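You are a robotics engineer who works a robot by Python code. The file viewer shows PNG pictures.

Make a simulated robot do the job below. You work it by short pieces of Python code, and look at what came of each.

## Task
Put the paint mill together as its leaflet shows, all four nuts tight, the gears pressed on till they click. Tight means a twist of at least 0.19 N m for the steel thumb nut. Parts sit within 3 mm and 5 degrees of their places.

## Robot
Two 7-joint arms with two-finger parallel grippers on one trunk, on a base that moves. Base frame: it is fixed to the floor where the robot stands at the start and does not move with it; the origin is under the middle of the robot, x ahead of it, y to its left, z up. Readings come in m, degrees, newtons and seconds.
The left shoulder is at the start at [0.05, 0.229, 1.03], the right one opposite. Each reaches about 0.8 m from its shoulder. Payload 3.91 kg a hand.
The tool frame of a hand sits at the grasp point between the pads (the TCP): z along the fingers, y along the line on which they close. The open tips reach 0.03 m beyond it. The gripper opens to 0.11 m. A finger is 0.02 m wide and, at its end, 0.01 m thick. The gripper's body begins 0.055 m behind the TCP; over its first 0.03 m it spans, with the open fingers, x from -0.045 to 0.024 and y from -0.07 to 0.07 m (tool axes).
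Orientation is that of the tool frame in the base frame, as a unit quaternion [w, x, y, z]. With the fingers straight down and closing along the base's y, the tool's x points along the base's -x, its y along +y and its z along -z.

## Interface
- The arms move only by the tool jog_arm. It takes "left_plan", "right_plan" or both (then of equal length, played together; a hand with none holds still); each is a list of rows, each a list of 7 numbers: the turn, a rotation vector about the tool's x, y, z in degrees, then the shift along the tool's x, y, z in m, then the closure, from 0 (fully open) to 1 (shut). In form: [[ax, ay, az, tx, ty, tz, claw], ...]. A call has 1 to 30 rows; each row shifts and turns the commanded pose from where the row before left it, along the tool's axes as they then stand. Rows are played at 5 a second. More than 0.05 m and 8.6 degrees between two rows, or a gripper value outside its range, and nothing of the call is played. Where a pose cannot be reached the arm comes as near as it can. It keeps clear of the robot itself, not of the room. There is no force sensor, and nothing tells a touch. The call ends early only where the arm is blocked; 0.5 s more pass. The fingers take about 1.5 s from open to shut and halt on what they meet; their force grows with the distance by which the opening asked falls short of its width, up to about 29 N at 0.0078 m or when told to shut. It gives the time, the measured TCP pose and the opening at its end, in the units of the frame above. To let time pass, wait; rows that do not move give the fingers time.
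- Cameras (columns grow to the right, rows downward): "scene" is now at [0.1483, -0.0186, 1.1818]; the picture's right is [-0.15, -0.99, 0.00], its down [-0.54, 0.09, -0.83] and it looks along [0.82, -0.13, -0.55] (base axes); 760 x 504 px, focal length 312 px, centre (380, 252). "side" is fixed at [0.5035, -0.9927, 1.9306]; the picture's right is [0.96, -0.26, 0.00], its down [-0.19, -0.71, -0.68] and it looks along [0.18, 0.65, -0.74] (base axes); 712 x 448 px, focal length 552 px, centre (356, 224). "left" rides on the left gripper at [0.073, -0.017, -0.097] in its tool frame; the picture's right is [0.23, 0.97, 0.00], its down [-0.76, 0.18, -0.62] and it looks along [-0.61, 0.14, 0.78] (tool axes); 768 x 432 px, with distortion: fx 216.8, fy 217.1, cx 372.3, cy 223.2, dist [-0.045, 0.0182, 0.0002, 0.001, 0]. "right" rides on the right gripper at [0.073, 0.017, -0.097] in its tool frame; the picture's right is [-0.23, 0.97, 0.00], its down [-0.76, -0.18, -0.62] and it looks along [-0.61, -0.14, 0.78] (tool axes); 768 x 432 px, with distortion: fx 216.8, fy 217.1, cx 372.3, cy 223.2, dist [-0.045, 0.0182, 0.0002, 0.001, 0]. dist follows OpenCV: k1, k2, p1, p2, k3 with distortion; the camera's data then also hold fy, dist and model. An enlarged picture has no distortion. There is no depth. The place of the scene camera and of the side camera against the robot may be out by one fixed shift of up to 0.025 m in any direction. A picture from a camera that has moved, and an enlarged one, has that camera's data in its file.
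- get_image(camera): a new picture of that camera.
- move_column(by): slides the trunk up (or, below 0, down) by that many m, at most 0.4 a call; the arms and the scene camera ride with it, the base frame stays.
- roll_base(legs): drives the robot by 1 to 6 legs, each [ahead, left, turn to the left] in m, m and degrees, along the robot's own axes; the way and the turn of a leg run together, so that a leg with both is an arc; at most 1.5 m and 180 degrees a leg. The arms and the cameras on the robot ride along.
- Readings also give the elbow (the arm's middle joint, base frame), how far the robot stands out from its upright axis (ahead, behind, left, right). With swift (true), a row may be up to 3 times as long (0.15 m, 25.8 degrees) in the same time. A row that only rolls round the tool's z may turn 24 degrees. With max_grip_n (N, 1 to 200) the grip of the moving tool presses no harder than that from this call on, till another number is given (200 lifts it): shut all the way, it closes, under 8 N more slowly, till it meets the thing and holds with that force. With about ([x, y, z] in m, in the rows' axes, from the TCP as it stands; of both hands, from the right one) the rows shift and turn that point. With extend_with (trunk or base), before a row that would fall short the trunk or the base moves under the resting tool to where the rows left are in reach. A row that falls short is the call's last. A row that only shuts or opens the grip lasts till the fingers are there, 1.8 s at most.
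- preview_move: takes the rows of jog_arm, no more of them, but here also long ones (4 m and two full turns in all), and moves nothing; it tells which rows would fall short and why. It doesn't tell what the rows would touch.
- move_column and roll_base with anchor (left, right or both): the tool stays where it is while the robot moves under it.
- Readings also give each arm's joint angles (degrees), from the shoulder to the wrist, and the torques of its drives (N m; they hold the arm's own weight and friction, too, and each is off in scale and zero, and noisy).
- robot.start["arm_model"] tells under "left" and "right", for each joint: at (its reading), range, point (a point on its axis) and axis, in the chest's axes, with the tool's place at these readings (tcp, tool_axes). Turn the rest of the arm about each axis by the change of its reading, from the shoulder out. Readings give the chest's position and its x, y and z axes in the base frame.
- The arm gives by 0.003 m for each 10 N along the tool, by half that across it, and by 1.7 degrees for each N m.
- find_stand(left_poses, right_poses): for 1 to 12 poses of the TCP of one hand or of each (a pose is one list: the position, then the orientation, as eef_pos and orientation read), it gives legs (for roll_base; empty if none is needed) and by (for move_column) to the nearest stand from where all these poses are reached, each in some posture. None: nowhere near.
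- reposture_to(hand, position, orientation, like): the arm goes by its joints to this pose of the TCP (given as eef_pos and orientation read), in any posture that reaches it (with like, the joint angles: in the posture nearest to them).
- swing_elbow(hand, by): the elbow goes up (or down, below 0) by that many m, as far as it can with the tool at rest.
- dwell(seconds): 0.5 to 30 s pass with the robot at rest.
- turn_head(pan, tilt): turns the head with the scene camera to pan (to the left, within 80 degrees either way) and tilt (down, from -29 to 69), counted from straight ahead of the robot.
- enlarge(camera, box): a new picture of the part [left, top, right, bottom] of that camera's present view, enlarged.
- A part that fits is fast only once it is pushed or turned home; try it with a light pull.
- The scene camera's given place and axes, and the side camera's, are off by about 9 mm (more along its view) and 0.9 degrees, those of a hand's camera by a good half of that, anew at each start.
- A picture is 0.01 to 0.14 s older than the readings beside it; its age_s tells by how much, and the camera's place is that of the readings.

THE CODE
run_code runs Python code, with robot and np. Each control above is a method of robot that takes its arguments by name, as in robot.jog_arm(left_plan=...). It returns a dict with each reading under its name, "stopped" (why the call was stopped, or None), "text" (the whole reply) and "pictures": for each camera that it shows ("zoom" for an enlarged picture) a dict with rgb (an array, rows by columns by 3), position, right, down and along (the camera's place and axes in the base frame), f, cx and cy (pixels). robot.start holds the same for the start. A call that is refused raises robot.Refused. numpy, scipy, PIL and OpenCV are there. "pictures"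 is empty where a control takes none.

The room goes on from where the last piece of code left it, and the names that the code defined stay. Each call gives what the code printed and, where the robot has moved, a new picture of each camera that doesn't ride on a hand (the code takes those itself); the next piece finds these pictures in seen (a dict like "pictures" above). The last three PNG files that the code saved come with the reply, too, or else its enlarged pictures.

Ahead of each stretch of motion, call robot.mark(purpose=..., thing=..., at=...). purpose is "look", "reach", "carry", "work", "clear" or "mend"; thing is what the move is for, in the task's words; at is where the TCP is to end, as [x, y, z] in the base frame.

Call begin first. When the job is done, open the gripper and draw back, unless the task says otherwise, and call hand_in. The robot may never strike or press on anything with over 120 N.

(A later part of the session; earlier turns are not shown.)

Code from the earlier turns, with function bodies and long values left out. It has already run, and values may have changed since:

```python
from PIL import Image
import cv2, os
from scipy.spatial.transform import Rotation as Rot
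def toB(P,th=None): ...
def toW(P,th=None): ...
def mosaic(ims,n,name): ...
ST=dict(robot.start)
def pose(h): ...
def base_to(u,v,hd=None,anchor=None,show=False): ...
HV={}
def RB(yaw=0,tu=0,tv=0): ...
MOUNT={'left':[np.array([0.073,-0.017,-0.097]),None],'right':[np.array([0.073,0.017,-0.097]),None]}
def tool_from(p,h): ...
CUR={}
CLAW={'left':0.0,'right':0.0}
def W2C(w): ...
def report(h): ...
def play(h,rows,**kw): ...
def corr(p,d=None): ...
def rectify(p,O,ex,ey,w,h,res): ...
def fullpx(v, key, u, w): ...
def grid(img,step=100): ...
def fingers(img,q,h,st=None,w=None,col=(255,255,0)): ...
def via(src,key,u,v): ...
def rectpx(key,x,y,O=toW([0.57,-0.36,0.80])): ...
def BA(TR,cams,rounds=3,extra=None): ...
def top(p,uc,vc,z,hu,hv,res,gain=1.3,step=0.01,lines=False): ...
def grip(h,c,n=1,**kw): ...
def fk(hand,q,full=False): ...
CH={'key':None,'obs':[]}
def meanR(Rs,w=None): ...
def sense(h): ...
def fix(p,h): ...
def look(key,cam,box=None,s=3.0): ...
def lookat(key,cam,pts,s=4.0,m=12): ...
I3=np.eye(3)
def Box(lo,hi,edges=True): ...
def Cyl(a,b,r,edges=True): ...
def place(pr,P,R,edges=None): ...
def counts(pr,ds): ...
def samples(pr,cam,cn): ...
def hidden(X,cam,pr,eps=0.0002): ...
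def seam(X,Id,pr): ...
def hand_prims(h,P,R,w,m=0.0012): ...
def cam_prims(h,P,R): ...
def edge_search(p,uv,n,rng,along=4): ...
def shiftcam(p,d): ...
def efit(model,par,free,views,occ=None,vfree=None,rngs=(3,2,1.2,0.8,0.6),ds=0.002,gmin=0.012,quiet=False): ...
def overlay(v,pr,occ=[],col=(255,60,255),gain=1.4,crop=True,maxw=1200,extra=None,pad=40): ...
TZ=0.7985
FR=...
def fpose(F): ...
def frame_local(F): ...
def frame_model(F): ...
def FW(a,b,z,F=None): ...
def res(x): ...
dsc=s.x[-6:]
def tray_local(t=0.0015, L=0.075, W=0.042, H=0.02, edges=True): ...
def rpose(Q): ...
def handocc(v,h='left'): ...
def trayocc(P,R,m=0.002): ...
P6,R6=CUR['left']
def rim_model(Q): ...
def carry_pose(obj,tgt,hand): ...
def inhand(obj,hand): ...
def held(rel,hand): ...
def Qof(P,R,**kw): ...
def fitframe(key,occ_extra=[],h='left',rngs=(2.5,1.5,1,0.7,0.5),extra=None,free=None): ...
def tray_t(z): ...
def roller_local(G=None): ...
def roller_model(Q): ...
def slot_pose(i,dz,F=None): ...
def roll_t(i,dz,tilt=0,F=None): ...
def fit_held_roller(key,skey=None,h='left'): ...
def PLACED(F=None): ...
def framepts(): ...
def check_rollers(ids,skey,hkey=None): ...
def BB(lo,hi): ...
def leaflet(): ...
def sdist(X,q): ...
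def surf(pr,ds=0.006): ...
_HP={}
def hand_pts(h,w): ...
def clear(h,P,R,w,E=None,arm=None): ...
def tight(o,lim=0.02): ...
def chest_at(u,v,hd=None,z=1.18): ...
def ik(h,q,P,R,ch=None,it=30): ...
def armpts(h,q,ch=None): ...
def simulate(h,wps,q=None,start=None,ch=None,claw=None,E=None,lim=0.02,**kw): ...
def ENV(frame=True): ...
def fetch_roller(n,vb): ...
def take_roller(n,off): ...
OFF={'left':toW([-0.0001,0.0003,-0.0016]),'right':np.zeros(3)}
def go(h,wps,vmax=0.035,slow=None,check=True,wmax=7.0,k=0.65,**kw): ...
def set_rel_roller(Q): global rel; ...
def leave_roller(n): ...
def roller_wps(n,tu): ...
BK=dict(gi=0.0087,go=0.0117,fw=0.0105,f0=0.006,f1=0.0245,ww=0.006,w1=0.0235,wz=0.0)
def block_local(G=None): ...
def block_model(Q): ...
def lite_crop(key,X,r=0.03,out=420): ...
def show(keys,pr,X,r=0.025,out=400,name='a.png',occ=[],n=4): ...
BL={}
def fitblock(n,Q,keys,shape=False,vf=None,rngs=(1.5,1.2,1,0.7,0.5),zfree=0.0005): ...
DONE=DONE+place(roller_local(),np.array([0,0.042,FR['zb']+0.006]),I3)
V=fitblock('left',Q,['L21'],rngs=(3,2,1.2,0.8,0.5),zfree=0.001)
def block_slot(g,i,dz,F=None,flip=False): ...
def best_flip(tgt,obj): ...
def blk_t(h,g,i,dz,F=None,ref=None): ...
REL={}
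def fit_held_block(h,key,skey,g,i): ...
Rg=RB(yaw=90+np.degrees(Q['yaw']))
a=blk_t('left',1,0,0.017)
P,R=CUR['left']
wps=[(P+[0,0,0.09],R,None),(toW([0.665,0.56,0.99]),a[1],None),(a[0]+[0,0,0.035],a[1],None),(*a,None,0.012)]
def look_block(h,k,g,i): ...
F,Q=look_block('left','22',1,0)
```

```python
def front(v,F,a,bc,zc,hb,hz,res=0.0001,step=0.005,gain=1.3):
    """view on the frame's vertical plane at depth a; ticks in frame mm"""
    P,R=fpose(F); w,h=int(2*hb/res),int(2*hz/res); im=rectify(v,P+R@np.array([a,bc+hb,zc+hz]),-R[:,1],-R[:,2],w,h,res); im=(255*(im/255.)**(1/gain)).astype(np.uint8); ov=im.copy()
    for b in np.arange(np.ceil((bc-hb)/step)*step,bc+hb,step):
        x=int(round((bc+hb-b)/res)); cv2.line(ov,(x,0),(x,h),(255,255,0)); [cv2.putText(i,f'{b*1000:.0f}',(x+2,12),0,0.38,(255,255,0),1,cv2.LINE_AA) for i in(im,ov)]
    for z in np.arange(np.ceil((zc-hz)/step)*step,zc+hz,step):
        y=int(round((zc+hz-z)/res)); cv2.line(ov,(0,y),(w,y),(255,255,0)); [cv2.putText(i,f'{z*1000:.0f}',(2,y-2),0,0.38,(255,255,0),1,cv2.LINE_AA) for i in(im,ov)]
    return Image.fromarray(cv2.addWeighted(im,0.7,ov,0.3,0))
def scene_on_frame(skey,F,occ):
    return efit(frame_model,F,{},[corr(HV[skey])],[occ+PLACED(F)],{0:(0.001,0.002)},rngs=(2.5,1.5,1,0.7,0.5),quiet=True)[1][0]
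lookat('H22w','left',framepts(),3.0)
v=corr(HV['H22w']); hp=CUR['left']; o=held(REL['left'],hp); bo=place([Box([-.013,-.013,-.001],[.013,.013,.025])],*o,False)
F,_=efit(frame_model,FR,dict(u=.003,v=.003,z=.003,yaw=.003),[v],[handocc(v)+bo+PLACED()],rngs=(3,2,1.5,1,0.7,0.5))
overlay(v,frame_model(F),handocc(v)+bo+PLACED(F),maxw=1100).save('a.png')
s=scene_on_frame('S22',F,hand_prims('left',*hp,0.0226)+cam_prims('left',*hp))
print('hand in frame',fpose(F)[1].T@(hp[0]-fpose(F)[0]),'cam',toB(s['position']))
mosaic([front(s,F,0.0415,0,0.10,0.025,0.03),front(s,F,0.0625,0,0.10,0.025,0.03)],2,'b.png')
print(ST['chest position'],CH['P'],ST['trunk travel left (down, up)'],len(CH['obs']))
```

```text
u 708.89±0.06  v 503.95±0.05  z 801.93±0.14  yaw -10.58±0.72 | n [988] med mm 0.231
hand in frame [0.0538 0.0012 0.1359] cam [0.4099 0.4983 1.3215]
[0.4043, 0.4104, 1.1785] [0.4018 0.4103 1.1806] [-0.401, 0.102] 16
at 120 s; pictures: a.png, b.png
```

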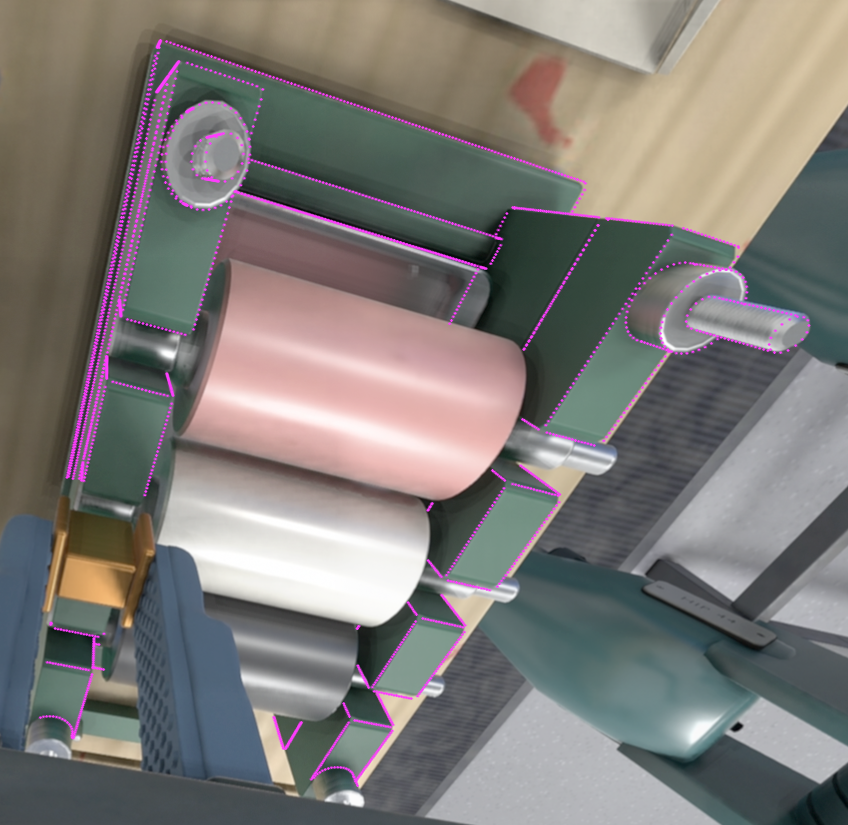

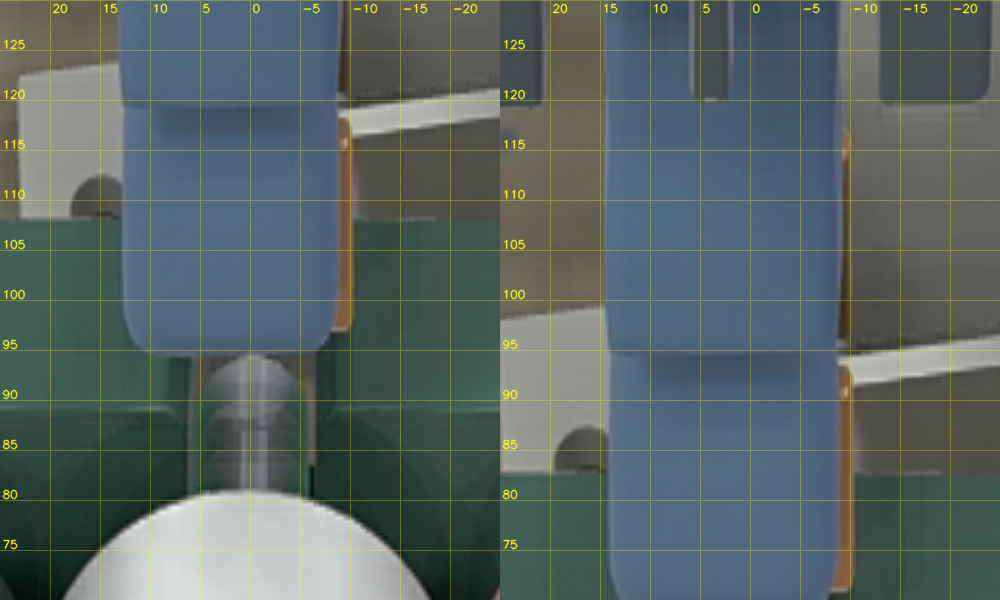

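```python
def sense(h):
    p=robot.get_image(camera=h)['pictures'][h]; Pc,Rc=tool_from(p,h); Pt,Rt=pose(h); t,R=fk(h,ST[h+'_joint angles'])
    key=np.array([*ST['robot x, y, heading'],ST['trunk travel left (down, up)'][0]])
    if CH['key'] is None or np.any(np.abs(key-CH['key'])>[0.0025,0.0025,0.25,0.005]): CH['obs']=[]
    CH['key']=key; CH['obs']+=[(Pc,Rc@R.T,t),(Pt,Rt@R.T,t)]
    # the trunk yields a little as the arm reaches out: trust readings from like postures most
    w=np.array([0.08+np.exp(-(np.linalg.norm((o[2]-t)[:2])/0.05)**2) for o in CH['obs']]); w*=0.85**(np.arange(len(w))[::-1]//2)
    Cr=meanR([o[1] for o in CH['obs']],w); Cp=np.average([o[0]-Cr@o[2] for o in CH['obs']],0,w); CH['R']=Cr; CH['P']=Cp
    P=0.7*(Cp+Cr@t)+0.15*(Pc+Pt); Rr=meanR([Cr@R,Rc,Rt],[0.5,0.25,0.25])
    CUR[h]=(P,Rr); CUR[h+'_pic']=fix(p,h); return CUR[h]
def nudge(h,legs,F=None,rot=None,claw=None,**kw):
    """legs: [(shift in frame axes, rows)], relative to the commanded pose"""
    P0,R0=CUR[h]; Rf=fpose(F or FR)[1]; rows=[]; R=R0.copy()
    for j,(d,n) in enumerate(legs):
        rv=np.zeros(3) if (rot is None or j>0) else R.T@Rf@np.array(rot)/n
        for i in range(n):
            rows.append([*map(float,rv),*map(float,R.T@Rf@np.array(d)/n),CLAW[h] if claw is None else claw]); R=R@Rot.from_rotvec(np.radians(rv)).as_matrix()
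    q0=ST[h+'_joint angles']; r=play(h,rows,**kw); d=Rf.T@CH['R']@(fk(h,ST[h+'_joint angles'])[0]-fk(h,q0)[0]); print('   asked',(np.sum([l[0] for l in legs],0)*1000).round(2),'joints say',(d*1000).round(2)); OFF[h]*=0.5; return r
REL['left']=(REL['left'][0]+np.array([0.001,0,-0.0006]),REL['left'][1])
nudge('left',[((-0.0016,-0.0002,-0.002),2),((0,0,-0.0045),2)])
def look_block(h,k,g,i):
    lookat('H'+k,h,framepts(),3.0); lookat('S'+k,'scene',[block_slot(g,i,0.01)[0]+toW([a,b,z]) for a in(-.06,.06) for b in(-.075,.075) for z in(-.03,.04)],6,m=2)
    F,Q=fit_held_block(h,'H'+k,None,g,i); hp=CUR[h]; s=scene_on_frame('S'+k,F,hand_prims(h,*hp,ST[h+'_gripper_width'])+cam_prims(h,*hp)+place([Box([-.013,-.013,-.001],[.013,.013,.025])],*rpose(Q),False))
    mosaic([Image.open('a.png').copy(),front(s,F,g*F['sa']-0.0113,i*F['p'],0.09,0.025,0.0275)],2,'a.png'); return F,Q
F,Q=look_block('left','23',1,0)
```

```text
left B [0.7599 0.5041 0.9298] yaw 89.50 tu 0.26 tv 0.16 w 0.0226 q [86.0, 11.5, -95.2, 80.1, -92.9, 83.1, -21.7] elb [0.633 0.776 1.155] t 120.9
   tq [14.53, -1.17, 5.91, 0.24, 0.26, 0.13, 0.04]
   asked [-1.6 -0.2 -6.5] joints say [-2.26 -0.56 -6.64]
u 708.03±0.07  v 503.79±0.05  z 800.31±0.14  yaw -11.57±0.79 | n [924] med mm 0.233
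block from seat mm [ 0.12 -0.02 11.  ] rot deg [0.1  0.22 0.12]
   in-hand change mm [-0.39 -0.12 -0.24]
at 121 s; pictures: scene, side, a.png
```

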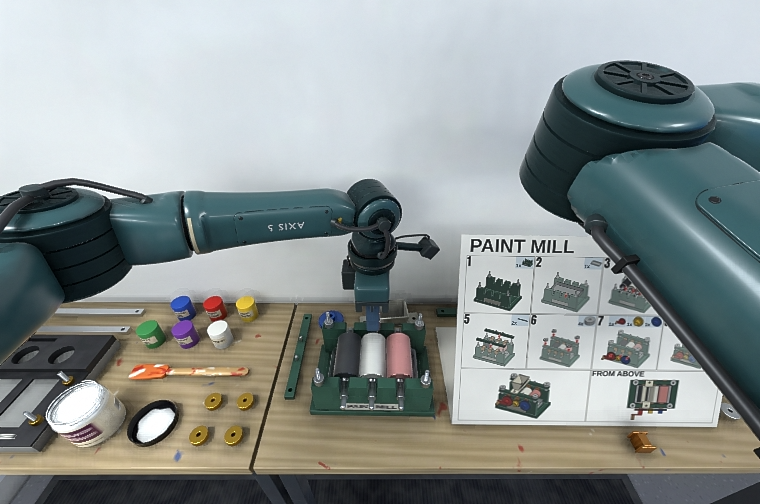

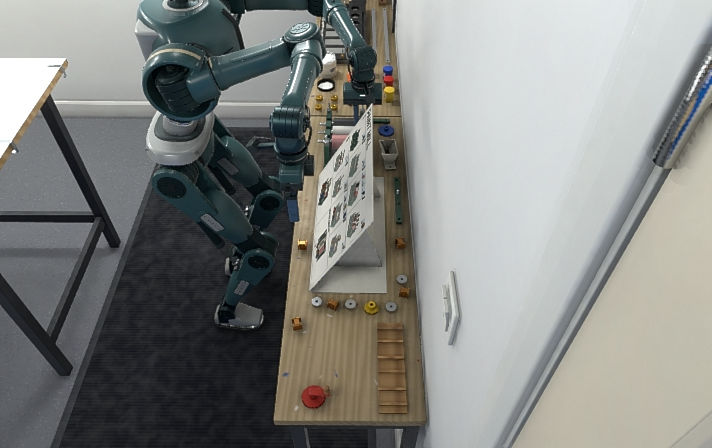

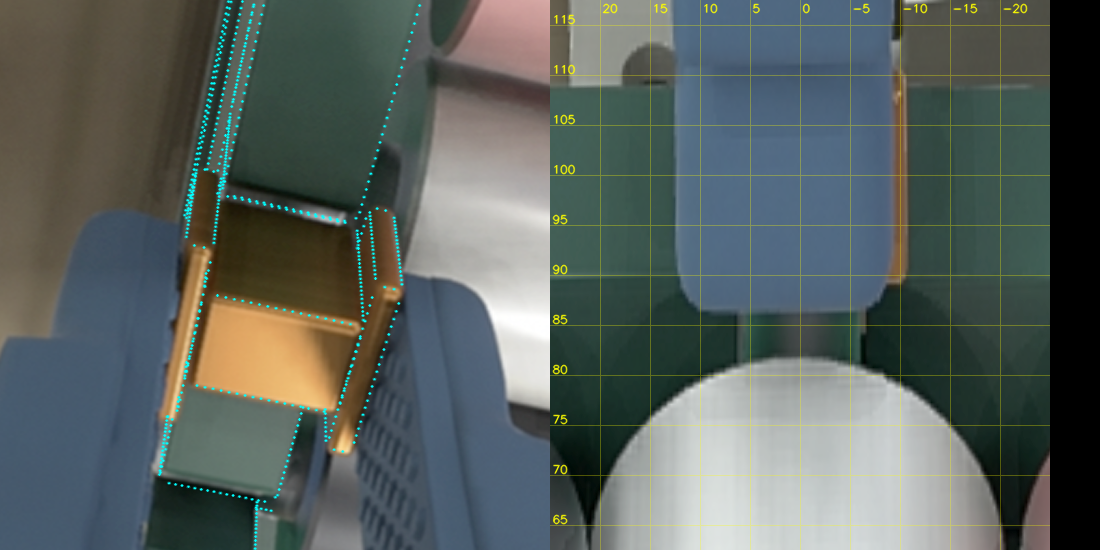

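```python
nudge('left',[((0,0,-0.0112),4)])
F,Q=look_block('left','24',1,0)
```

```text
left B [0.7593 0.5035 0.9185] yaw 89.42 tu 0.21 tv 0.19 w 0.0226 q [85.0, 11.3, -95.9, 79.9, -93.8, 82.1, -21.6] elb [0.634 0.773 1.15 ] t 121.9
   tq [13.68, -1.29, 5.35, 0.81, 0.61, 0.12, 0.0]
   asked [  0.    0.  -11.2] joints say [ -1.1   -0.48 -11.3 ]
u 708.33±0.07  v 503.87±0.05  z 798.51±0.17  yaw -11.72±0.84 | n [745] med mm 0.189
block from seat mm [-0.85 -0.82  1.4 ] rot deg [-0.12  0.37 -0.04]
   in-hand change mm [-0.17 -0.03 -0.15]
at 122 s; pictures: scene, side, a.png
```

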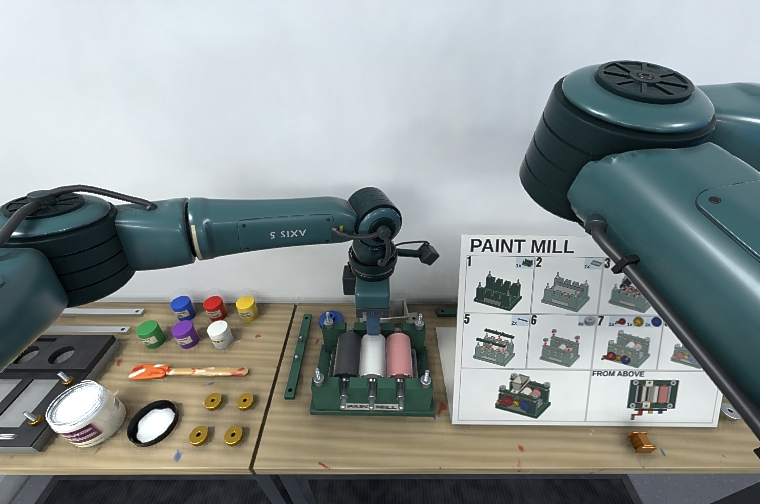

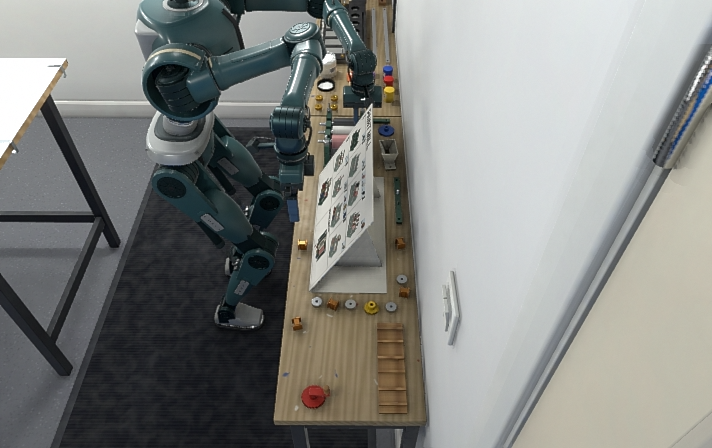

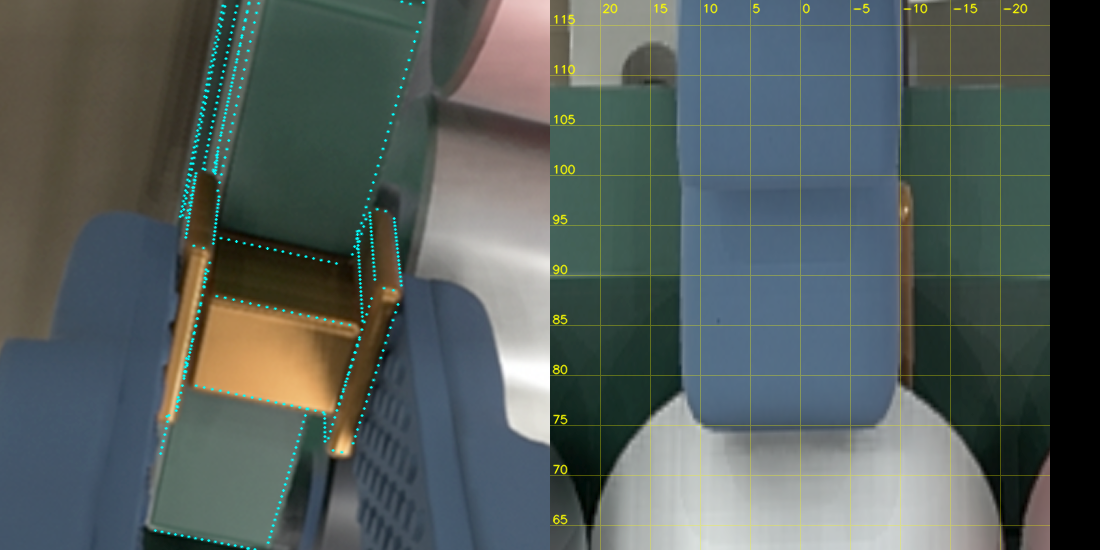

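```python
hp=CUR['left']
p=lookat('hand_side','scene',[hp[0]+hp[1]@np.array([x,y,z]) for x in(-.06,.11) for y in(-.06,.06) for z in(.03,-.25)],6,m=2)
pr=[dict(q,e=True) for q in hand_prims('left',*hp,0.0226,0.0)+cam_prims('left',*hp)]
s=scene_on_frame('S24',F,hand_prims('left',*hp,0.0226)+cam_prims('left',*hp)); d=s['position']-corr(HV['S24'])['position']; v=shiftcam(corr(p),np.r_[0,0,0,d])
im1=overlay(v,pr,maxw=1100,crop=False)
v2=corr(HV['sc4']); pr2=[dict(q,e=True) for q in hand_prims('left',P6,R6,0.0024,0.0)+cam_prims('left',P6,R6)]
im2=overlay(shiftcam(v2,dsc),pr2,maxw=900)
mosaic([im1,im2],2,'a.png')
```

```text
at 122 s; pictures: a.png
```

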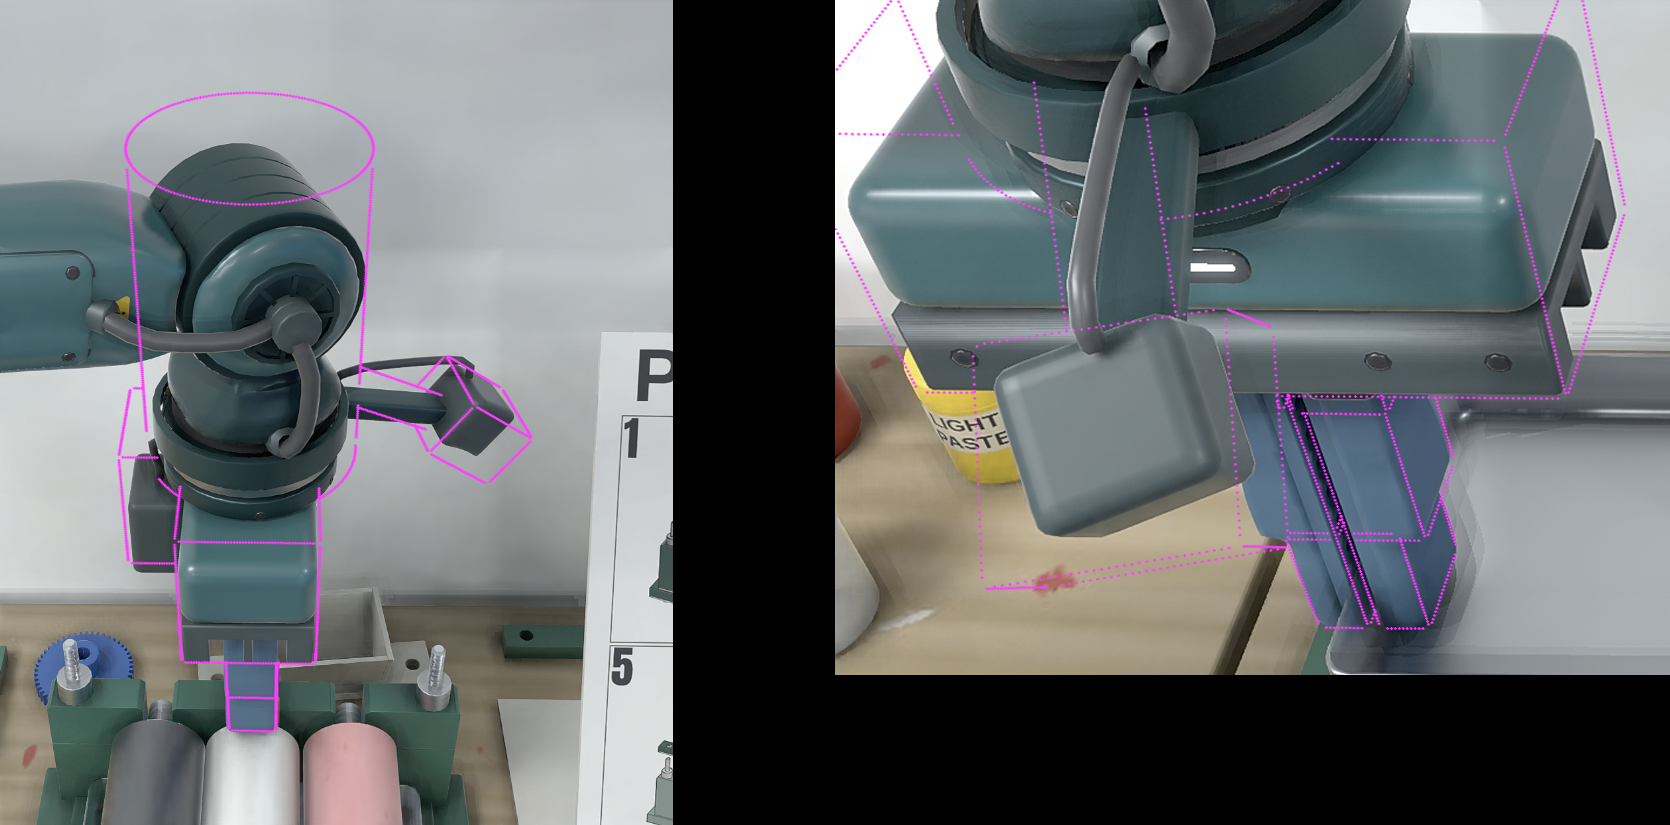

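```python
def hand_prims(h,P,R,w,m=0.0012):
    pr=[Box([-.0235-m,-.056-m,-.101],[.0235+m,.056+m,-.055+m]),Box([-.045,-.017,-.113],[-.02,.017,-.068]),Cyl([0,0,-.22],[0,0,-.10],.035)]
    for g in(-1,1):
        pr+=[Box([-.01-m,g*(w/2-m),0],[.01+m,g*(w/2+.01+m),.03+m]),Box([-.01-m,g*(w/2-m),-.04],[.01+m,g*(w/2+.015+m),.002+m]),Box([-.012-m,g*(w/2-m),-.066],[.012+m,g*(w/2+.017+m),-.038])]
    return place(pr,P,R,False)
def cam_prims(h,P,R):
    Rc=MOUNT[h][1]; return place(place([Box([-.0135,-.0135,-.023],[.0135,.0135,-0.001]),],MOUNT[h][0]+Rc@np.array([0,0,0]),Rc)+[Cyl(MOUNT[h][0]-0.012*Rc[:,2],[0.03,0,-0.125],0.007)],P,R,False)
def hand_pts(h,w):
    k=(h,round(w,3))
    if k not in _HP:
        pr=hand_prims(h,np.zeros(3),I3,w,0.0); _HP[k]={'body':surf(pr[:2]+[Cyl([0,0,-.17],[0,0,-.10],.035)],0.01),'fing':surf(pr[3:],0.005),'cam':surf(cam_prims(h,np.zeros(3),I3),0.009)}
    return _HP[k]
_HP.clear()
def clear(h,P,R,w,E=None,arm=None):
    E=E or ENV(); out={}
    for n,X in hand_pts(h,w).items():
        Xw=X@R.T+P; c=Xw.mean(0)
        for e,pr in E.items(): out[n+'-'+e]=min([sdist(Xw,q).min() for q in pr if sdist(c[None],q)[0]<0.16]+[0.08])
    W=P-0.19*R[:,2]
    for e,pr in E.items(): out['wrist-'+e]=min(sdist(W[None],q).min() for q in pr)-0.044
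    if arm is not None:
        S_,El=arm; s=np.linspace(0,1,24)[:,None]
        for e,pr in E.items():
            out['fore-'+e]=min((sdist(W+(El-W)*s,q)-(0.031+0.02*s[:,0])).min() for q in pr); out['upper-'+e]=min(sdist(S_+(El-S_)*s,q).min() for q in pr)-0.055
    return out
WALL=0.901
def grasp_pose(Q,kind,flip,th,ph=0,dy=0,depth=0.009,top=0.024):
    """kind B closes on the flange faces, A on their edges; th: lean about the closing line (+ toward the camera side); ph: lean across it"""
    yaw=np.degrees(Q['yaw'])+(90 if kind=='B' else 0)+180*flip+dy
    R=RB(yaw=yaw)@Rot.from_euler('y',-th,degrees=True).as_matrix()@Rot.from_euler('x',ph,degrees=True).as_matrix()
    tip=toW([Q['u'],Q['v'],Q['z']+top-depth]); return tip-0.03*R[:,2],R
E2={k:v for k,v in ENV(False).items() if k in('wall','leaflet')}
for n in('back1','back2'):
    out=[]
    for h in('right',):
      for kind in 'AB':
        for flip in(0,1):
            for th in range(-60,61,5):
                for ph in(-15,-7,0,7,15):
                    for dy in(-15,0,15):
                        P,R=grasp_pose(BL[n],kind,flip,th,ph,dy); o=clear(h,P,R,0.032,E2); out.append((round(min(o.values())*1000,1),kind,flip,th,ph,dy))
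    out.sort(reverse=True); print(n,out[:8]); print('  true',[o for o in out if o[4]==0 and o[5]==0][:8])
```

```text
back1 [(np.float64(22.9), 'A', 1, -45, 15, 15), (np.float64(22.9), 'A', 0, 45, -15, 15), (np.float64(22.9), 'A', 0, 25, -15, 15), (np.float64(22.8), 'A', 1, -40, 15, 15), (np.float64(22.8), 'A', 0, 40, -15, 15), (np.float64(22.8), 'A', 0, 30, -15, 15), (np.float64(22.7), 'A', 1, -35, 15, 15), (np.float64(22.7), 'A', 0, 35, -15, 15)]
  true [(np.float64(6.5), 'A', 0, 10, 0, 0), (np.float64(-2.4), 'A', 0, 5, 0, 0), (np.float64(-4.5), 'A', 0, 15, 0, 0), (np.float64(-6.7), 'B', 1, -60, 0, 0), (np.float64(-6.7), 'B', 0, 60, 0, 0), (np.float64(-7.8), 'B', 1, -55, 0, 0), (np.float64(-7.8), 'B', 0, 55, 0, 0), (np.float64(-8.9), 'B', 1, -50, 0, 0)]
back2 [(np.float64(10.4), 'B', 1, 10, 15, -15), (np.float64(10.4), 'B', 1, 10, -15, -15), (np.float64(7.8), 'B', 1, 10, 0, 0), (np.float64(7.7), 'B', 1, 10, 7, -15), (np.float64(7.7), 'B', 1, 10, -7, -15), (np.float64(6.9), 'A', 1, 35, -15, -15), (np.float64(6.9), 'A', 0, -35, 15, -15), (np.float64(6.6), 'B', 1, 10, 0, -15)]
  true [(np.float64(7.8), 'B', 1, 10, 0, 0), (np.float64(-0.5), 'B', 1, 5, 0, 0), (np.float64(-3.8), 'A', 1, 45, 0, 0), (np.float64(-3.8), 'A', 0, -45, 0, 0), (np.float64(-5.5), 'A', 1, 50, 0, 0), (np.float64(-5.5), 'A', 0, -50, 0, 0), (np.float64(-5.6), 'A', 1, 40, 0, 0), (np.float64(-5.6), 'A', 0, -40, 0, 0)]
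at 122 s; pictures: none, as the robot has not moved
```

```python
def leave_block(h,g,i,nxt,w=0.029,carry_v=0.12):
    global DONE
    robot.mark(purpose='clear',thing='bearing block',at=(CUR[h][0]+[0,0,0.07]).tolist())
    DONE=DONE+place(block_local(),np.array([g*FR['sa'],i*FR['p'],FR['zb']+0.0118]),I3)
    grip(h,W2C(w)); P,R=CUR[h]; vb=toB([*ST['robot x, y, heading'][:2],0])[1]
    wps=[(P+[0,0,0.025],R,None,0.015),(P+toW([-0.015,0.01,0.065]),R,W2C(0.036)),(toW([0.615,vb+carry_v,1.0]),nxt,None)]
    simulate(h,wps); go(h,wps)
def check_blocks(lst,skey):
    hp=CUR['left']; o2=hand_prims('left',*hp,ST['left_gripper_width'])+cam_prims('left',*hp); s=scene_on_frame(skey,FR,o2); M=[]
    for g,i in lst:
        oth=[q for q in PLACED() if np.linalg.norm(q['c']-block_slot(g,i,0.012)[0])>0.016]
        Q,_=efit(block_model,Qof(*block_slot(g,i,0)),dict(u=.0004,v=.001,z=.002,yaw=.02,rx=.02),[s],[o2+frame_model(FR)+oth],rngs=(2,1.5,1,0.7,0.5),ds=0.001,quiet=True); M+=block_model(Q)
        P,R=block_slot(g,i,0); print((g,i),'from seat mm',(R.T@(rpose(Q)[0]-P)*1000).round(2),'rx',round(np.degrees(Q['rx']),1))
    overlay(s,M,o2+frame_model(FR),col=(0,255,255),maxw=900,pad=150).save('a.png')
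leave_block('left',1,0,RB(yaw=92))
lookat('S25','scene',framepts(),6,m=2); check_blocks([(1,0)],'S25')
def reach_block(h,n,R,depth=0.0075,via=None,key='Hb',w=0.036):
    Q=BL[n]; tip=toW([Q['u'],Q['v'],Q['z']+0.024-depth]); P=tip-0.03*R[:,2]
    wps=(via or [])+[(P+[0,0,0.07],R,W2C(w)),(P+[0,0,0.024],R,None,0.02)]; simulate(h,wps); go(h,wps)
    lookat(key,h,[rpose(Q)[0]+np.array(d) for d in[(.03,.03,0),(-.03,-.03,0),(.03,-.03,.03),(-.03,.03,.03)]],6,m=4)
    V=fitblock(n,Q,[key],rngs=(3,2,1.2,0.8,0.5),zfree=0.001)
    show(V,block_model(BL[n]),rpose(BL[n])[0]+[0,0,0.012],r=0.03,out=400,name='b.png')
robot.mark(purpose='reach',thing='bearing block',at=toW([0.605,0.1005,0.845]).tolist())
base_to(0.27,-0.01); sense('left')
reach_block('left','leaf',RB(yaw=93))
```

```text
left B [0.7597 0.5033 0.9184] yaw 89.39 tu 0.21 tv -0.01 w 0.0293 q [85.0, 11.2, -95.8, 79.6, -93.6, 82.2, -21.9] elb [0.637 0.771 1.148] t 122.5
   tq [13.49, -1.06, 5.48, 0.33, 0.2, 0.12, 0.01]
sim rows 9 q [ 93.  41. -91. 127. -87.  89.  -2.] elb [0.573 0.921 1.192] ikerr 0.0 limit margin 17 {'fing-frame': 1}
left B [0.6149 0.6232 1.0014] yaw 92.08 tu -0.14 tv 0.27 w 0.0361 q [93.7, 40.9, -91.4, 127.1, -87.4, 89.3, -1.9] elb [0.573 0.923 1.196] t 124.8
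   tq [9.95, -0.96, 5.09, -0.3, 0.13, 0.07, 0.04]
   rows 9 err mm [-0.05 -0.22  1.41] deg [ 0.07 -0.3   0.08]
(1, 0) from seat mm [-0.02 -0.97 -0.84] rx 0.6
base [ 0.2679 -0.0107] -15.6 t 129.6
sim rows 6 q [  80.   37. -103.  122. -108.   78.    1.] elb [0.575 0.392 1.127] ikerr 0.0 limit margin 17 {'fing-leaflet': 15}
left B [0.605  0.1017 0.8699] yaw 93.20 tu 0.23 tv -0.09 w 0.0361 q [78.6, 37.5, -102.1, 121.8, -107.9, 78.7, 0.4] elb [0.573 0.392 1.122] t 131.2
   tq [9.75, -0.99, 4.48, 2.05, -0.07, 0.05, 0.11]
   rows 6 err mm [0.   1.15 0.87] deg [-0.19  0.14  0.2 ]
leaf [0.603, 0.1011, 0.7988] -1.7
at 131 s; pictures: scene, side, a.png, b.png
```

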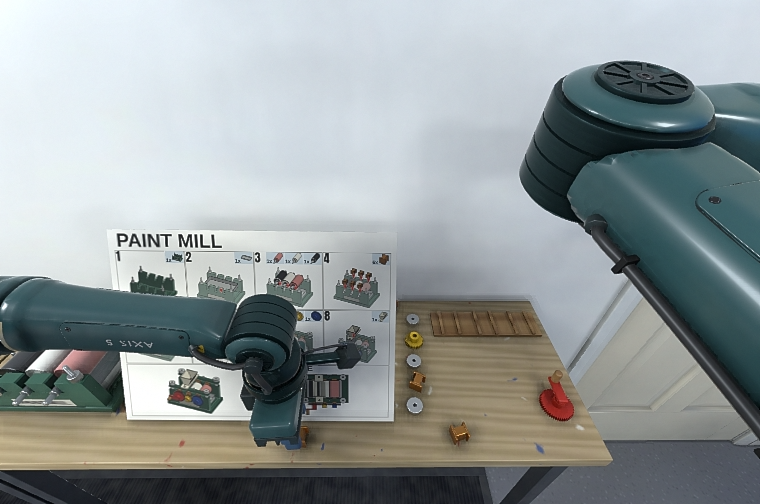

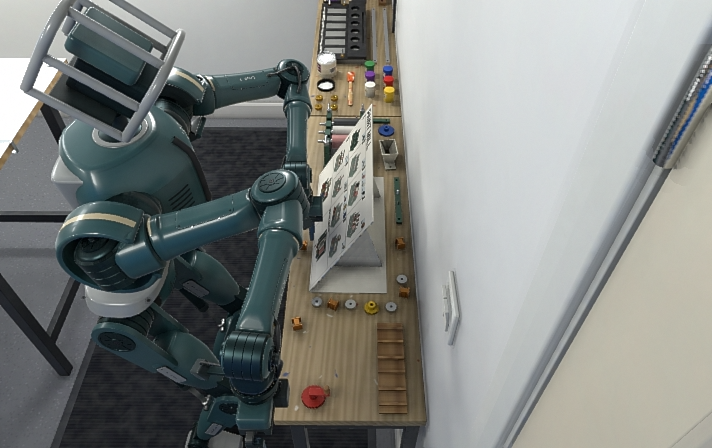

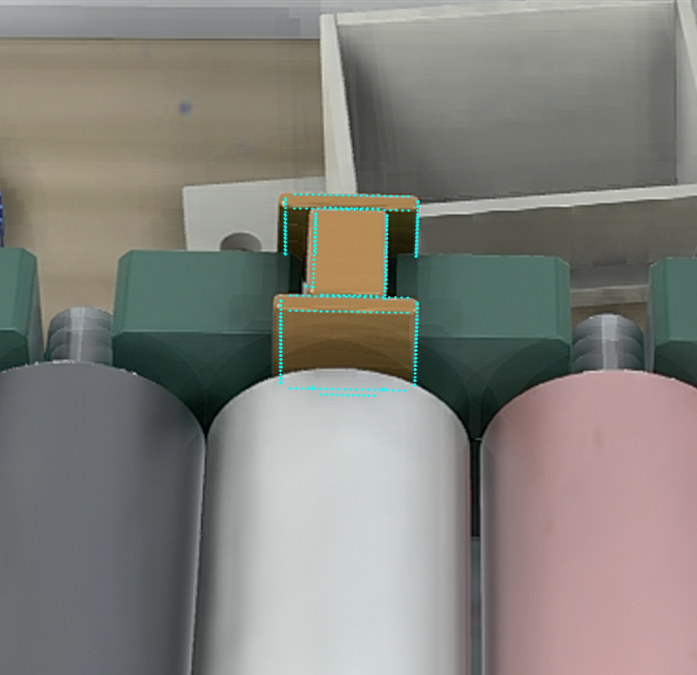

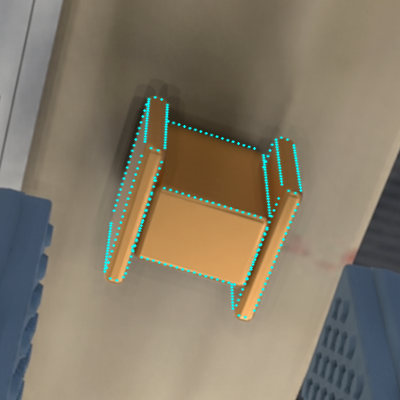

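```python
BK.update(fw=0.0108,ww=0.0057)
def take_block(h,n,R,depth=0.0075,w=0.031):
    Q=BL[n]; tip=toW([Q['u'],Q['v'],Q['z']+0.024-depth]); P=tip-0.03*R[:,2]
    go(h,[(P,R,W2C(w))],vmax=0.01); grip(h,1.0,max_grip_n=14)
    REL[h]=inhand(rpose(Q),CUR[h]); print('rel',REL[h][0])
    # the closing fingers centre and square it
    Rr=REL[h][1]; j=np.argmax(np.abs(Rr[1])); a=Rr[:,j]*np.sign(Rr[1,j]); D=Rot.align_vectors([[0,1,0]],[a])[0].as_matrix()
    c=REL[h][0]+Rr@np.array([0,0,0.02]); c[1]=0; REL[h]=(c-D@Rr@np.array([0,0,0.02]),D@Rr)
def lift_block(h,R,carry_v=0.12,u=0.615,via=None):
    P,R0=CUR[h]; vb=toB([*ST['robot x, y, heading'][:2],0])[1]
    wps=(via or [(P+[0,0,0.05],R0,None,0.025)])+[(toW([u,vb+carry_v,1.0]),R,None)]; simulate(h,wps); go(h,wps)
def to_slot(h,g,i,k,ref=None):
    a=blk_t(h,g,i,0.0165,ref=ref); wps=[(a[0]+toW([-0.004,0,0.032]),a[1],None),(*a,None,0.011)]
    simulate(h,wps); go(h,wps); return look_block(h,k,g,i)
take_block('left','leaf',RB(yaw=90+np.degrees(BL['leaf']['yaw'])))
robot.mark(purpose='carry',thing='bearing block',at=blk_t('left',-1,-1,0)[0].tolist())
lift_block('left',RB(yaw=89.3))
base_to(0.28,0.40); sense('left')
F,Q=to_slot('left',-1,-1,'26')
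```

```text
left B [0.6039 0.1014 0.8455] yaw 88.22 tu -0.26 tv 0.02 w 0.0308 q [77.1, 36.2, -105.3, 119.9, -111.1, 76.2, -4.0] elb [0.575 0.39  1.114] t 132.5
   tq [10.34, -0.25, 5.05, 1.99, 0.15, 0.01, 0.05]
   rows 4 err mm [0.89 0.25 0.2 ] deg [ 0.25 -0.09 -0.12]
left B [0.6037 0.1015 0.8463] yaw 88.31 tu -0.23 tv -0.04 w 0.0224 q [77.1, 36.3, -105.2, 120.0, -111.0, 76.3, -3.9] elb [0.573 0.389 1.115] t 133.3
   tq [10.38, -0.36, 4.52, 2.38, 0.13, 0.06, 0.05]
rel [0.0005 0.0006 0.0474]
sim rows 6 q [ 94.  40. -92. 125. -87.  89.  -6.] elb [0.569 0.407 1.194] ikerr 0.0 limit margin 18 {'fing-leaflet': 17}
left B [0.6146 0.11   0.9996] yaw 89.05 tu -0.15 tv 0.18 w 0.0224 q [93.7, 40.3, -91.8, 125.6, -87.6, 89.0, -5.6] elb [0.566 0.407 1.194] t 135.0
   tq [10.12, -1.27, 5.02, -0.3, -0.03, 0.05, -0.08]
   rows 6 err mm [-0.39  0.48 -0.44] deg [ 0.1  -0.21 -0.25]
base [0.2797 0.4107] -15.5 t 139.1
sim rows 7 q [ 87.  26. -97. 112. -96.  83.  -4.] elb [0.618 0.758 1.162] ikerr 0.0 limit margin 22 {'fing-frame': 19}
left B [0.6553 0.4617 0.9352] yaw 89.06 tu -0.18 tv 0.09 w 0.0224 q [86.5, 26.4, -96.5, 112.5, -96.2, 83.9, -4.3] elb [0.619 0.759 1.16 ] t 140.7
   tq [11.43, -0.89, 5.47, 1.2, -0.08, -0.06, 0.07]
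   rows 7 err mm [-1.68 -0.94  0.09] deg [-0.07 -0.07 -0.24]
u 707.94±0.07  v 503.55±0.05  z 799.54±0.16  yaw -12.66±0.92 | n [833] med mm 0.171
block from seat mm [ 0.21 -0.91 15.38] rot deg [ 0.21  0.38 -0.38]
   in-hand change mm [-0.03 -0.19  0.16]
at 141 s; pictures: scene, side, a.png
```

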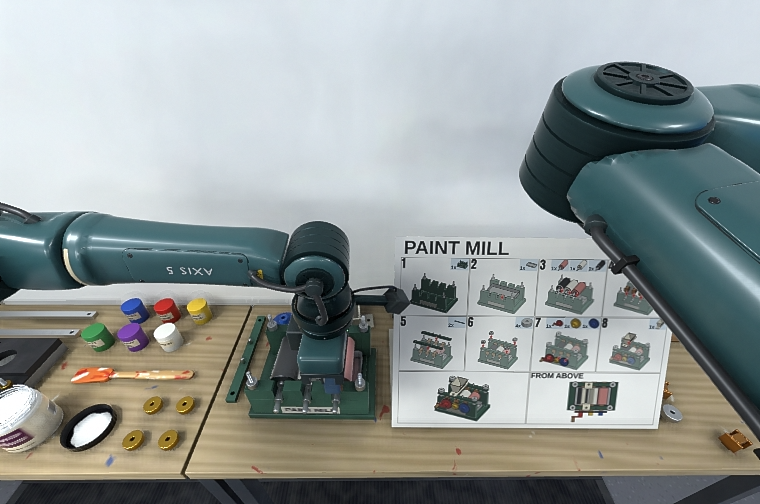

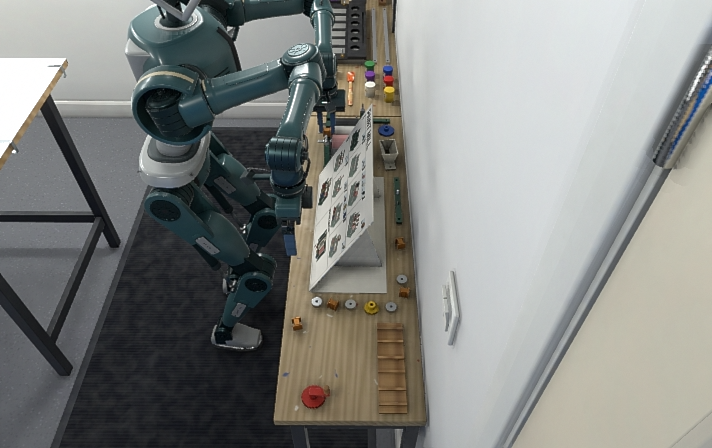

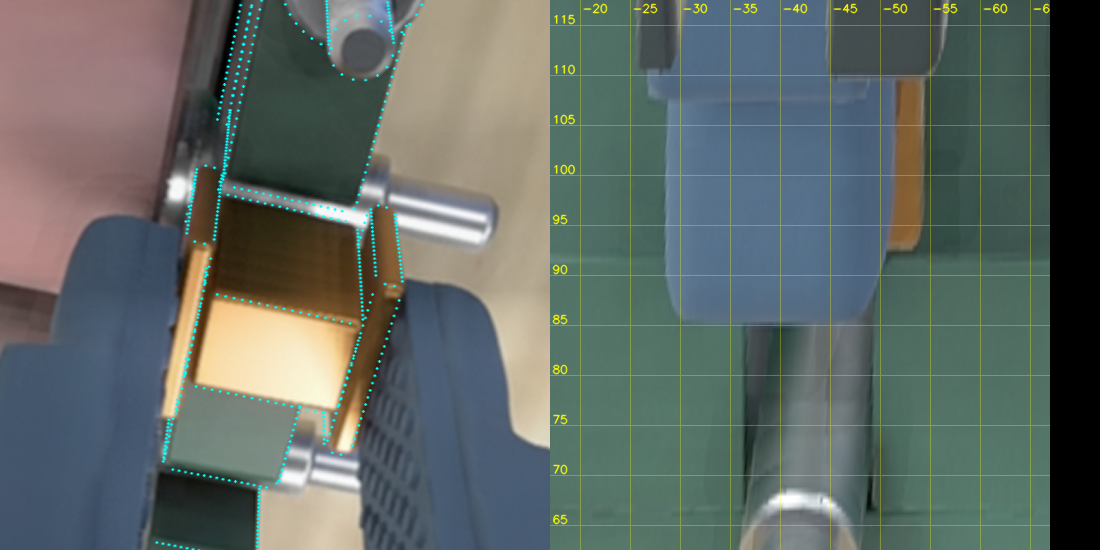

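```python
nudge('left',[((0.0,0.0010,-0.002),2),((0,0,-0.0135),5)],rot=(0,0,0.3))
F,Q=look_block('left','27',-1,-1)
```

```text
left B [0.6562 0.4624 0.9202] yaw 89.50 tu -0.11 tv -0.14 w 0.0224 q [84.9, 26.3, -97.6, 111.7, -97.8, 82.7, -4.3] elb [0.616 0.755 1.151] t 142.4
   tq [12.1, -0.68, 6.01, -0.04, -0.78, -0.01, 0.02]
   asked [  0.    1.  -15.5] joints say [  0.2    0.61 -15.28]
u 708.26±0.08  v 503.58±0.05  z 799.35±0.15  yaw -12.32±0.99 | n [812] med mm 0.158
block from seat mm [ 0.7  -0.49  0.29] rot deg [0.07 0.33 0.25]
   in-hand change mm [ 0.26 -0.33  0.45]
at 142 s; pictures: scene, side, a.png
```

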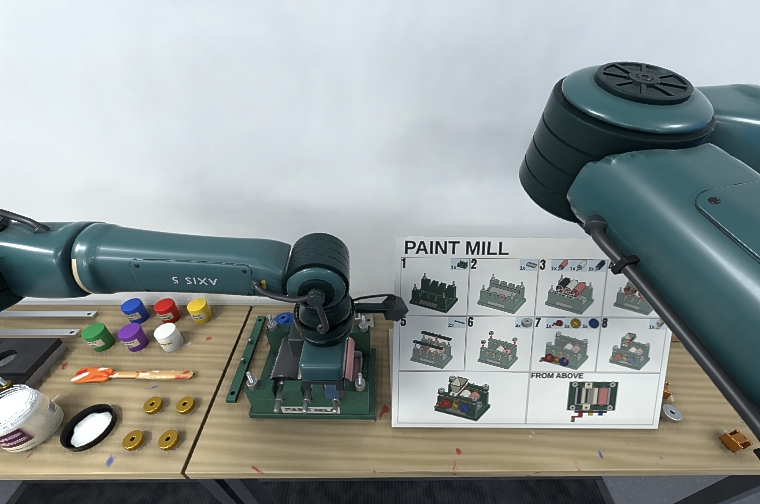

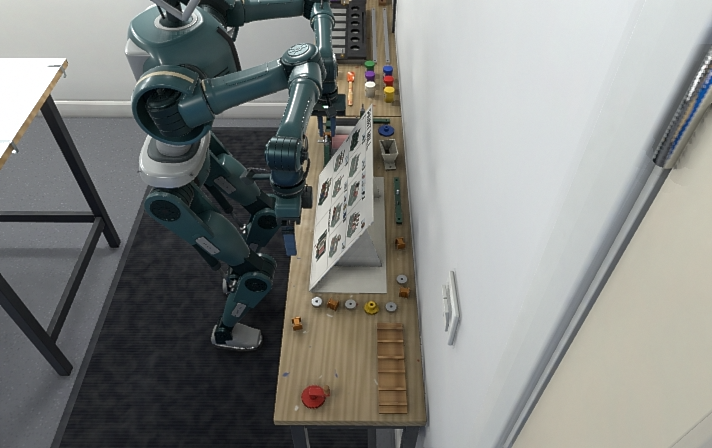

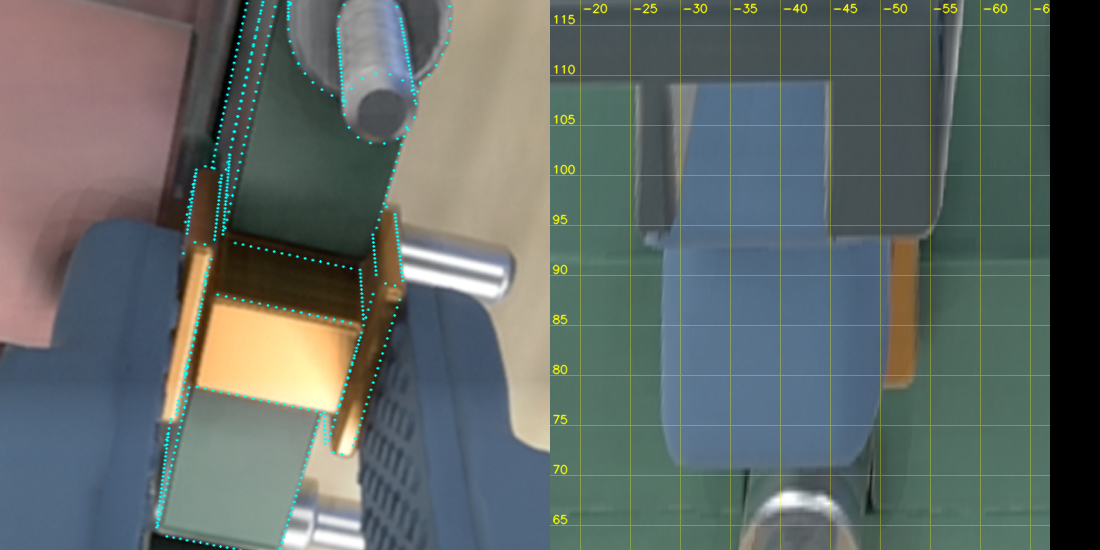

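```python
leave_block('left',-1,-1,RB(yaw=45),carry_v=0.09)
lookat('S28','scene',framepts(),6,m=2); check_blocks([(1,0),(-1,-1)],'S28')
robot.mark(purpose='reach',thing='bearing block',at=toW([0.6085,-0.1405,0.845]).tolist())
base_to(0.27,-0.21); sense('left')
BL['tray']['u']=0.608
reach_block('left','tray',RB(yaw=13.5))
```

```text
left B [0.6577 0.4622 0.9209] yaw 89.57 tu -0.11 tv -0.11 w 0.0294 q [84.9, 26.3, -97.5, 111.4, -97.8, 82.7, -4.5] elb [0.616 0.755 1.151] t 143.0
   tq [12.04, -1.12, 5.08, 1.14, -0.09, 0.03, 0.11]
sim rows 11 q [ 92.  35. -90. 126. -88.  90. -45.] elb [0.596 0.801 1.191] ikerr 0.0 limit margin 18 {'fing-frame': 2}
left B [0.6132 0.5013 0.9993] yaw 45.15 tu -0.03 tv 0.13 w 0.0365 q [92.7, 35.5, -90.6, 126.0, -87.8, 89.5, -44.4] elb [0.594 0.801 1.195] t 145.5
   tq [10.54, -0.47, 4.96, -0.18, 0.04, 0.07, 0.01]
   rows 11 err mm [-1.84  0.74 -0.65] deg [-0.01 -0.14  0.15]
(1, 0) from seat mm [-0. -0.  0.] rx 0.0
(-1, -1) from seat mm [-0.09  0.06 -0.89] rx -1.8
base [ 0.2726 -0.2091] -15.7 t 151.3
sim rows 8 q [  80.   30. -103.  118. -107.   78.  -75.] elb [0.595 0.153 1.125] ikerr 0.0 limit margin 19 {}
left B [ 0.6072 -0.1408  0.8684] yaw 13.68 tu 0.17 tv -0.12 w 0.0365 q [79.1, 29.7, -102.5, 118.1, -106.9, 78.7, -75.1] elb [0.594 0.156 1.119] t 153.2
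   tq [10.24, -1.06, 4.59, 1.58, -0.11, -0.03, 0.08]
   rows 8 err mm [-0.84 -0.28 -0.57] deg [-0.14  0.16  0.18]
tray [0.6085, -0.141, 0.7982] -76.2
at 153 s; pictures: scene, side, a.png, b.png
```

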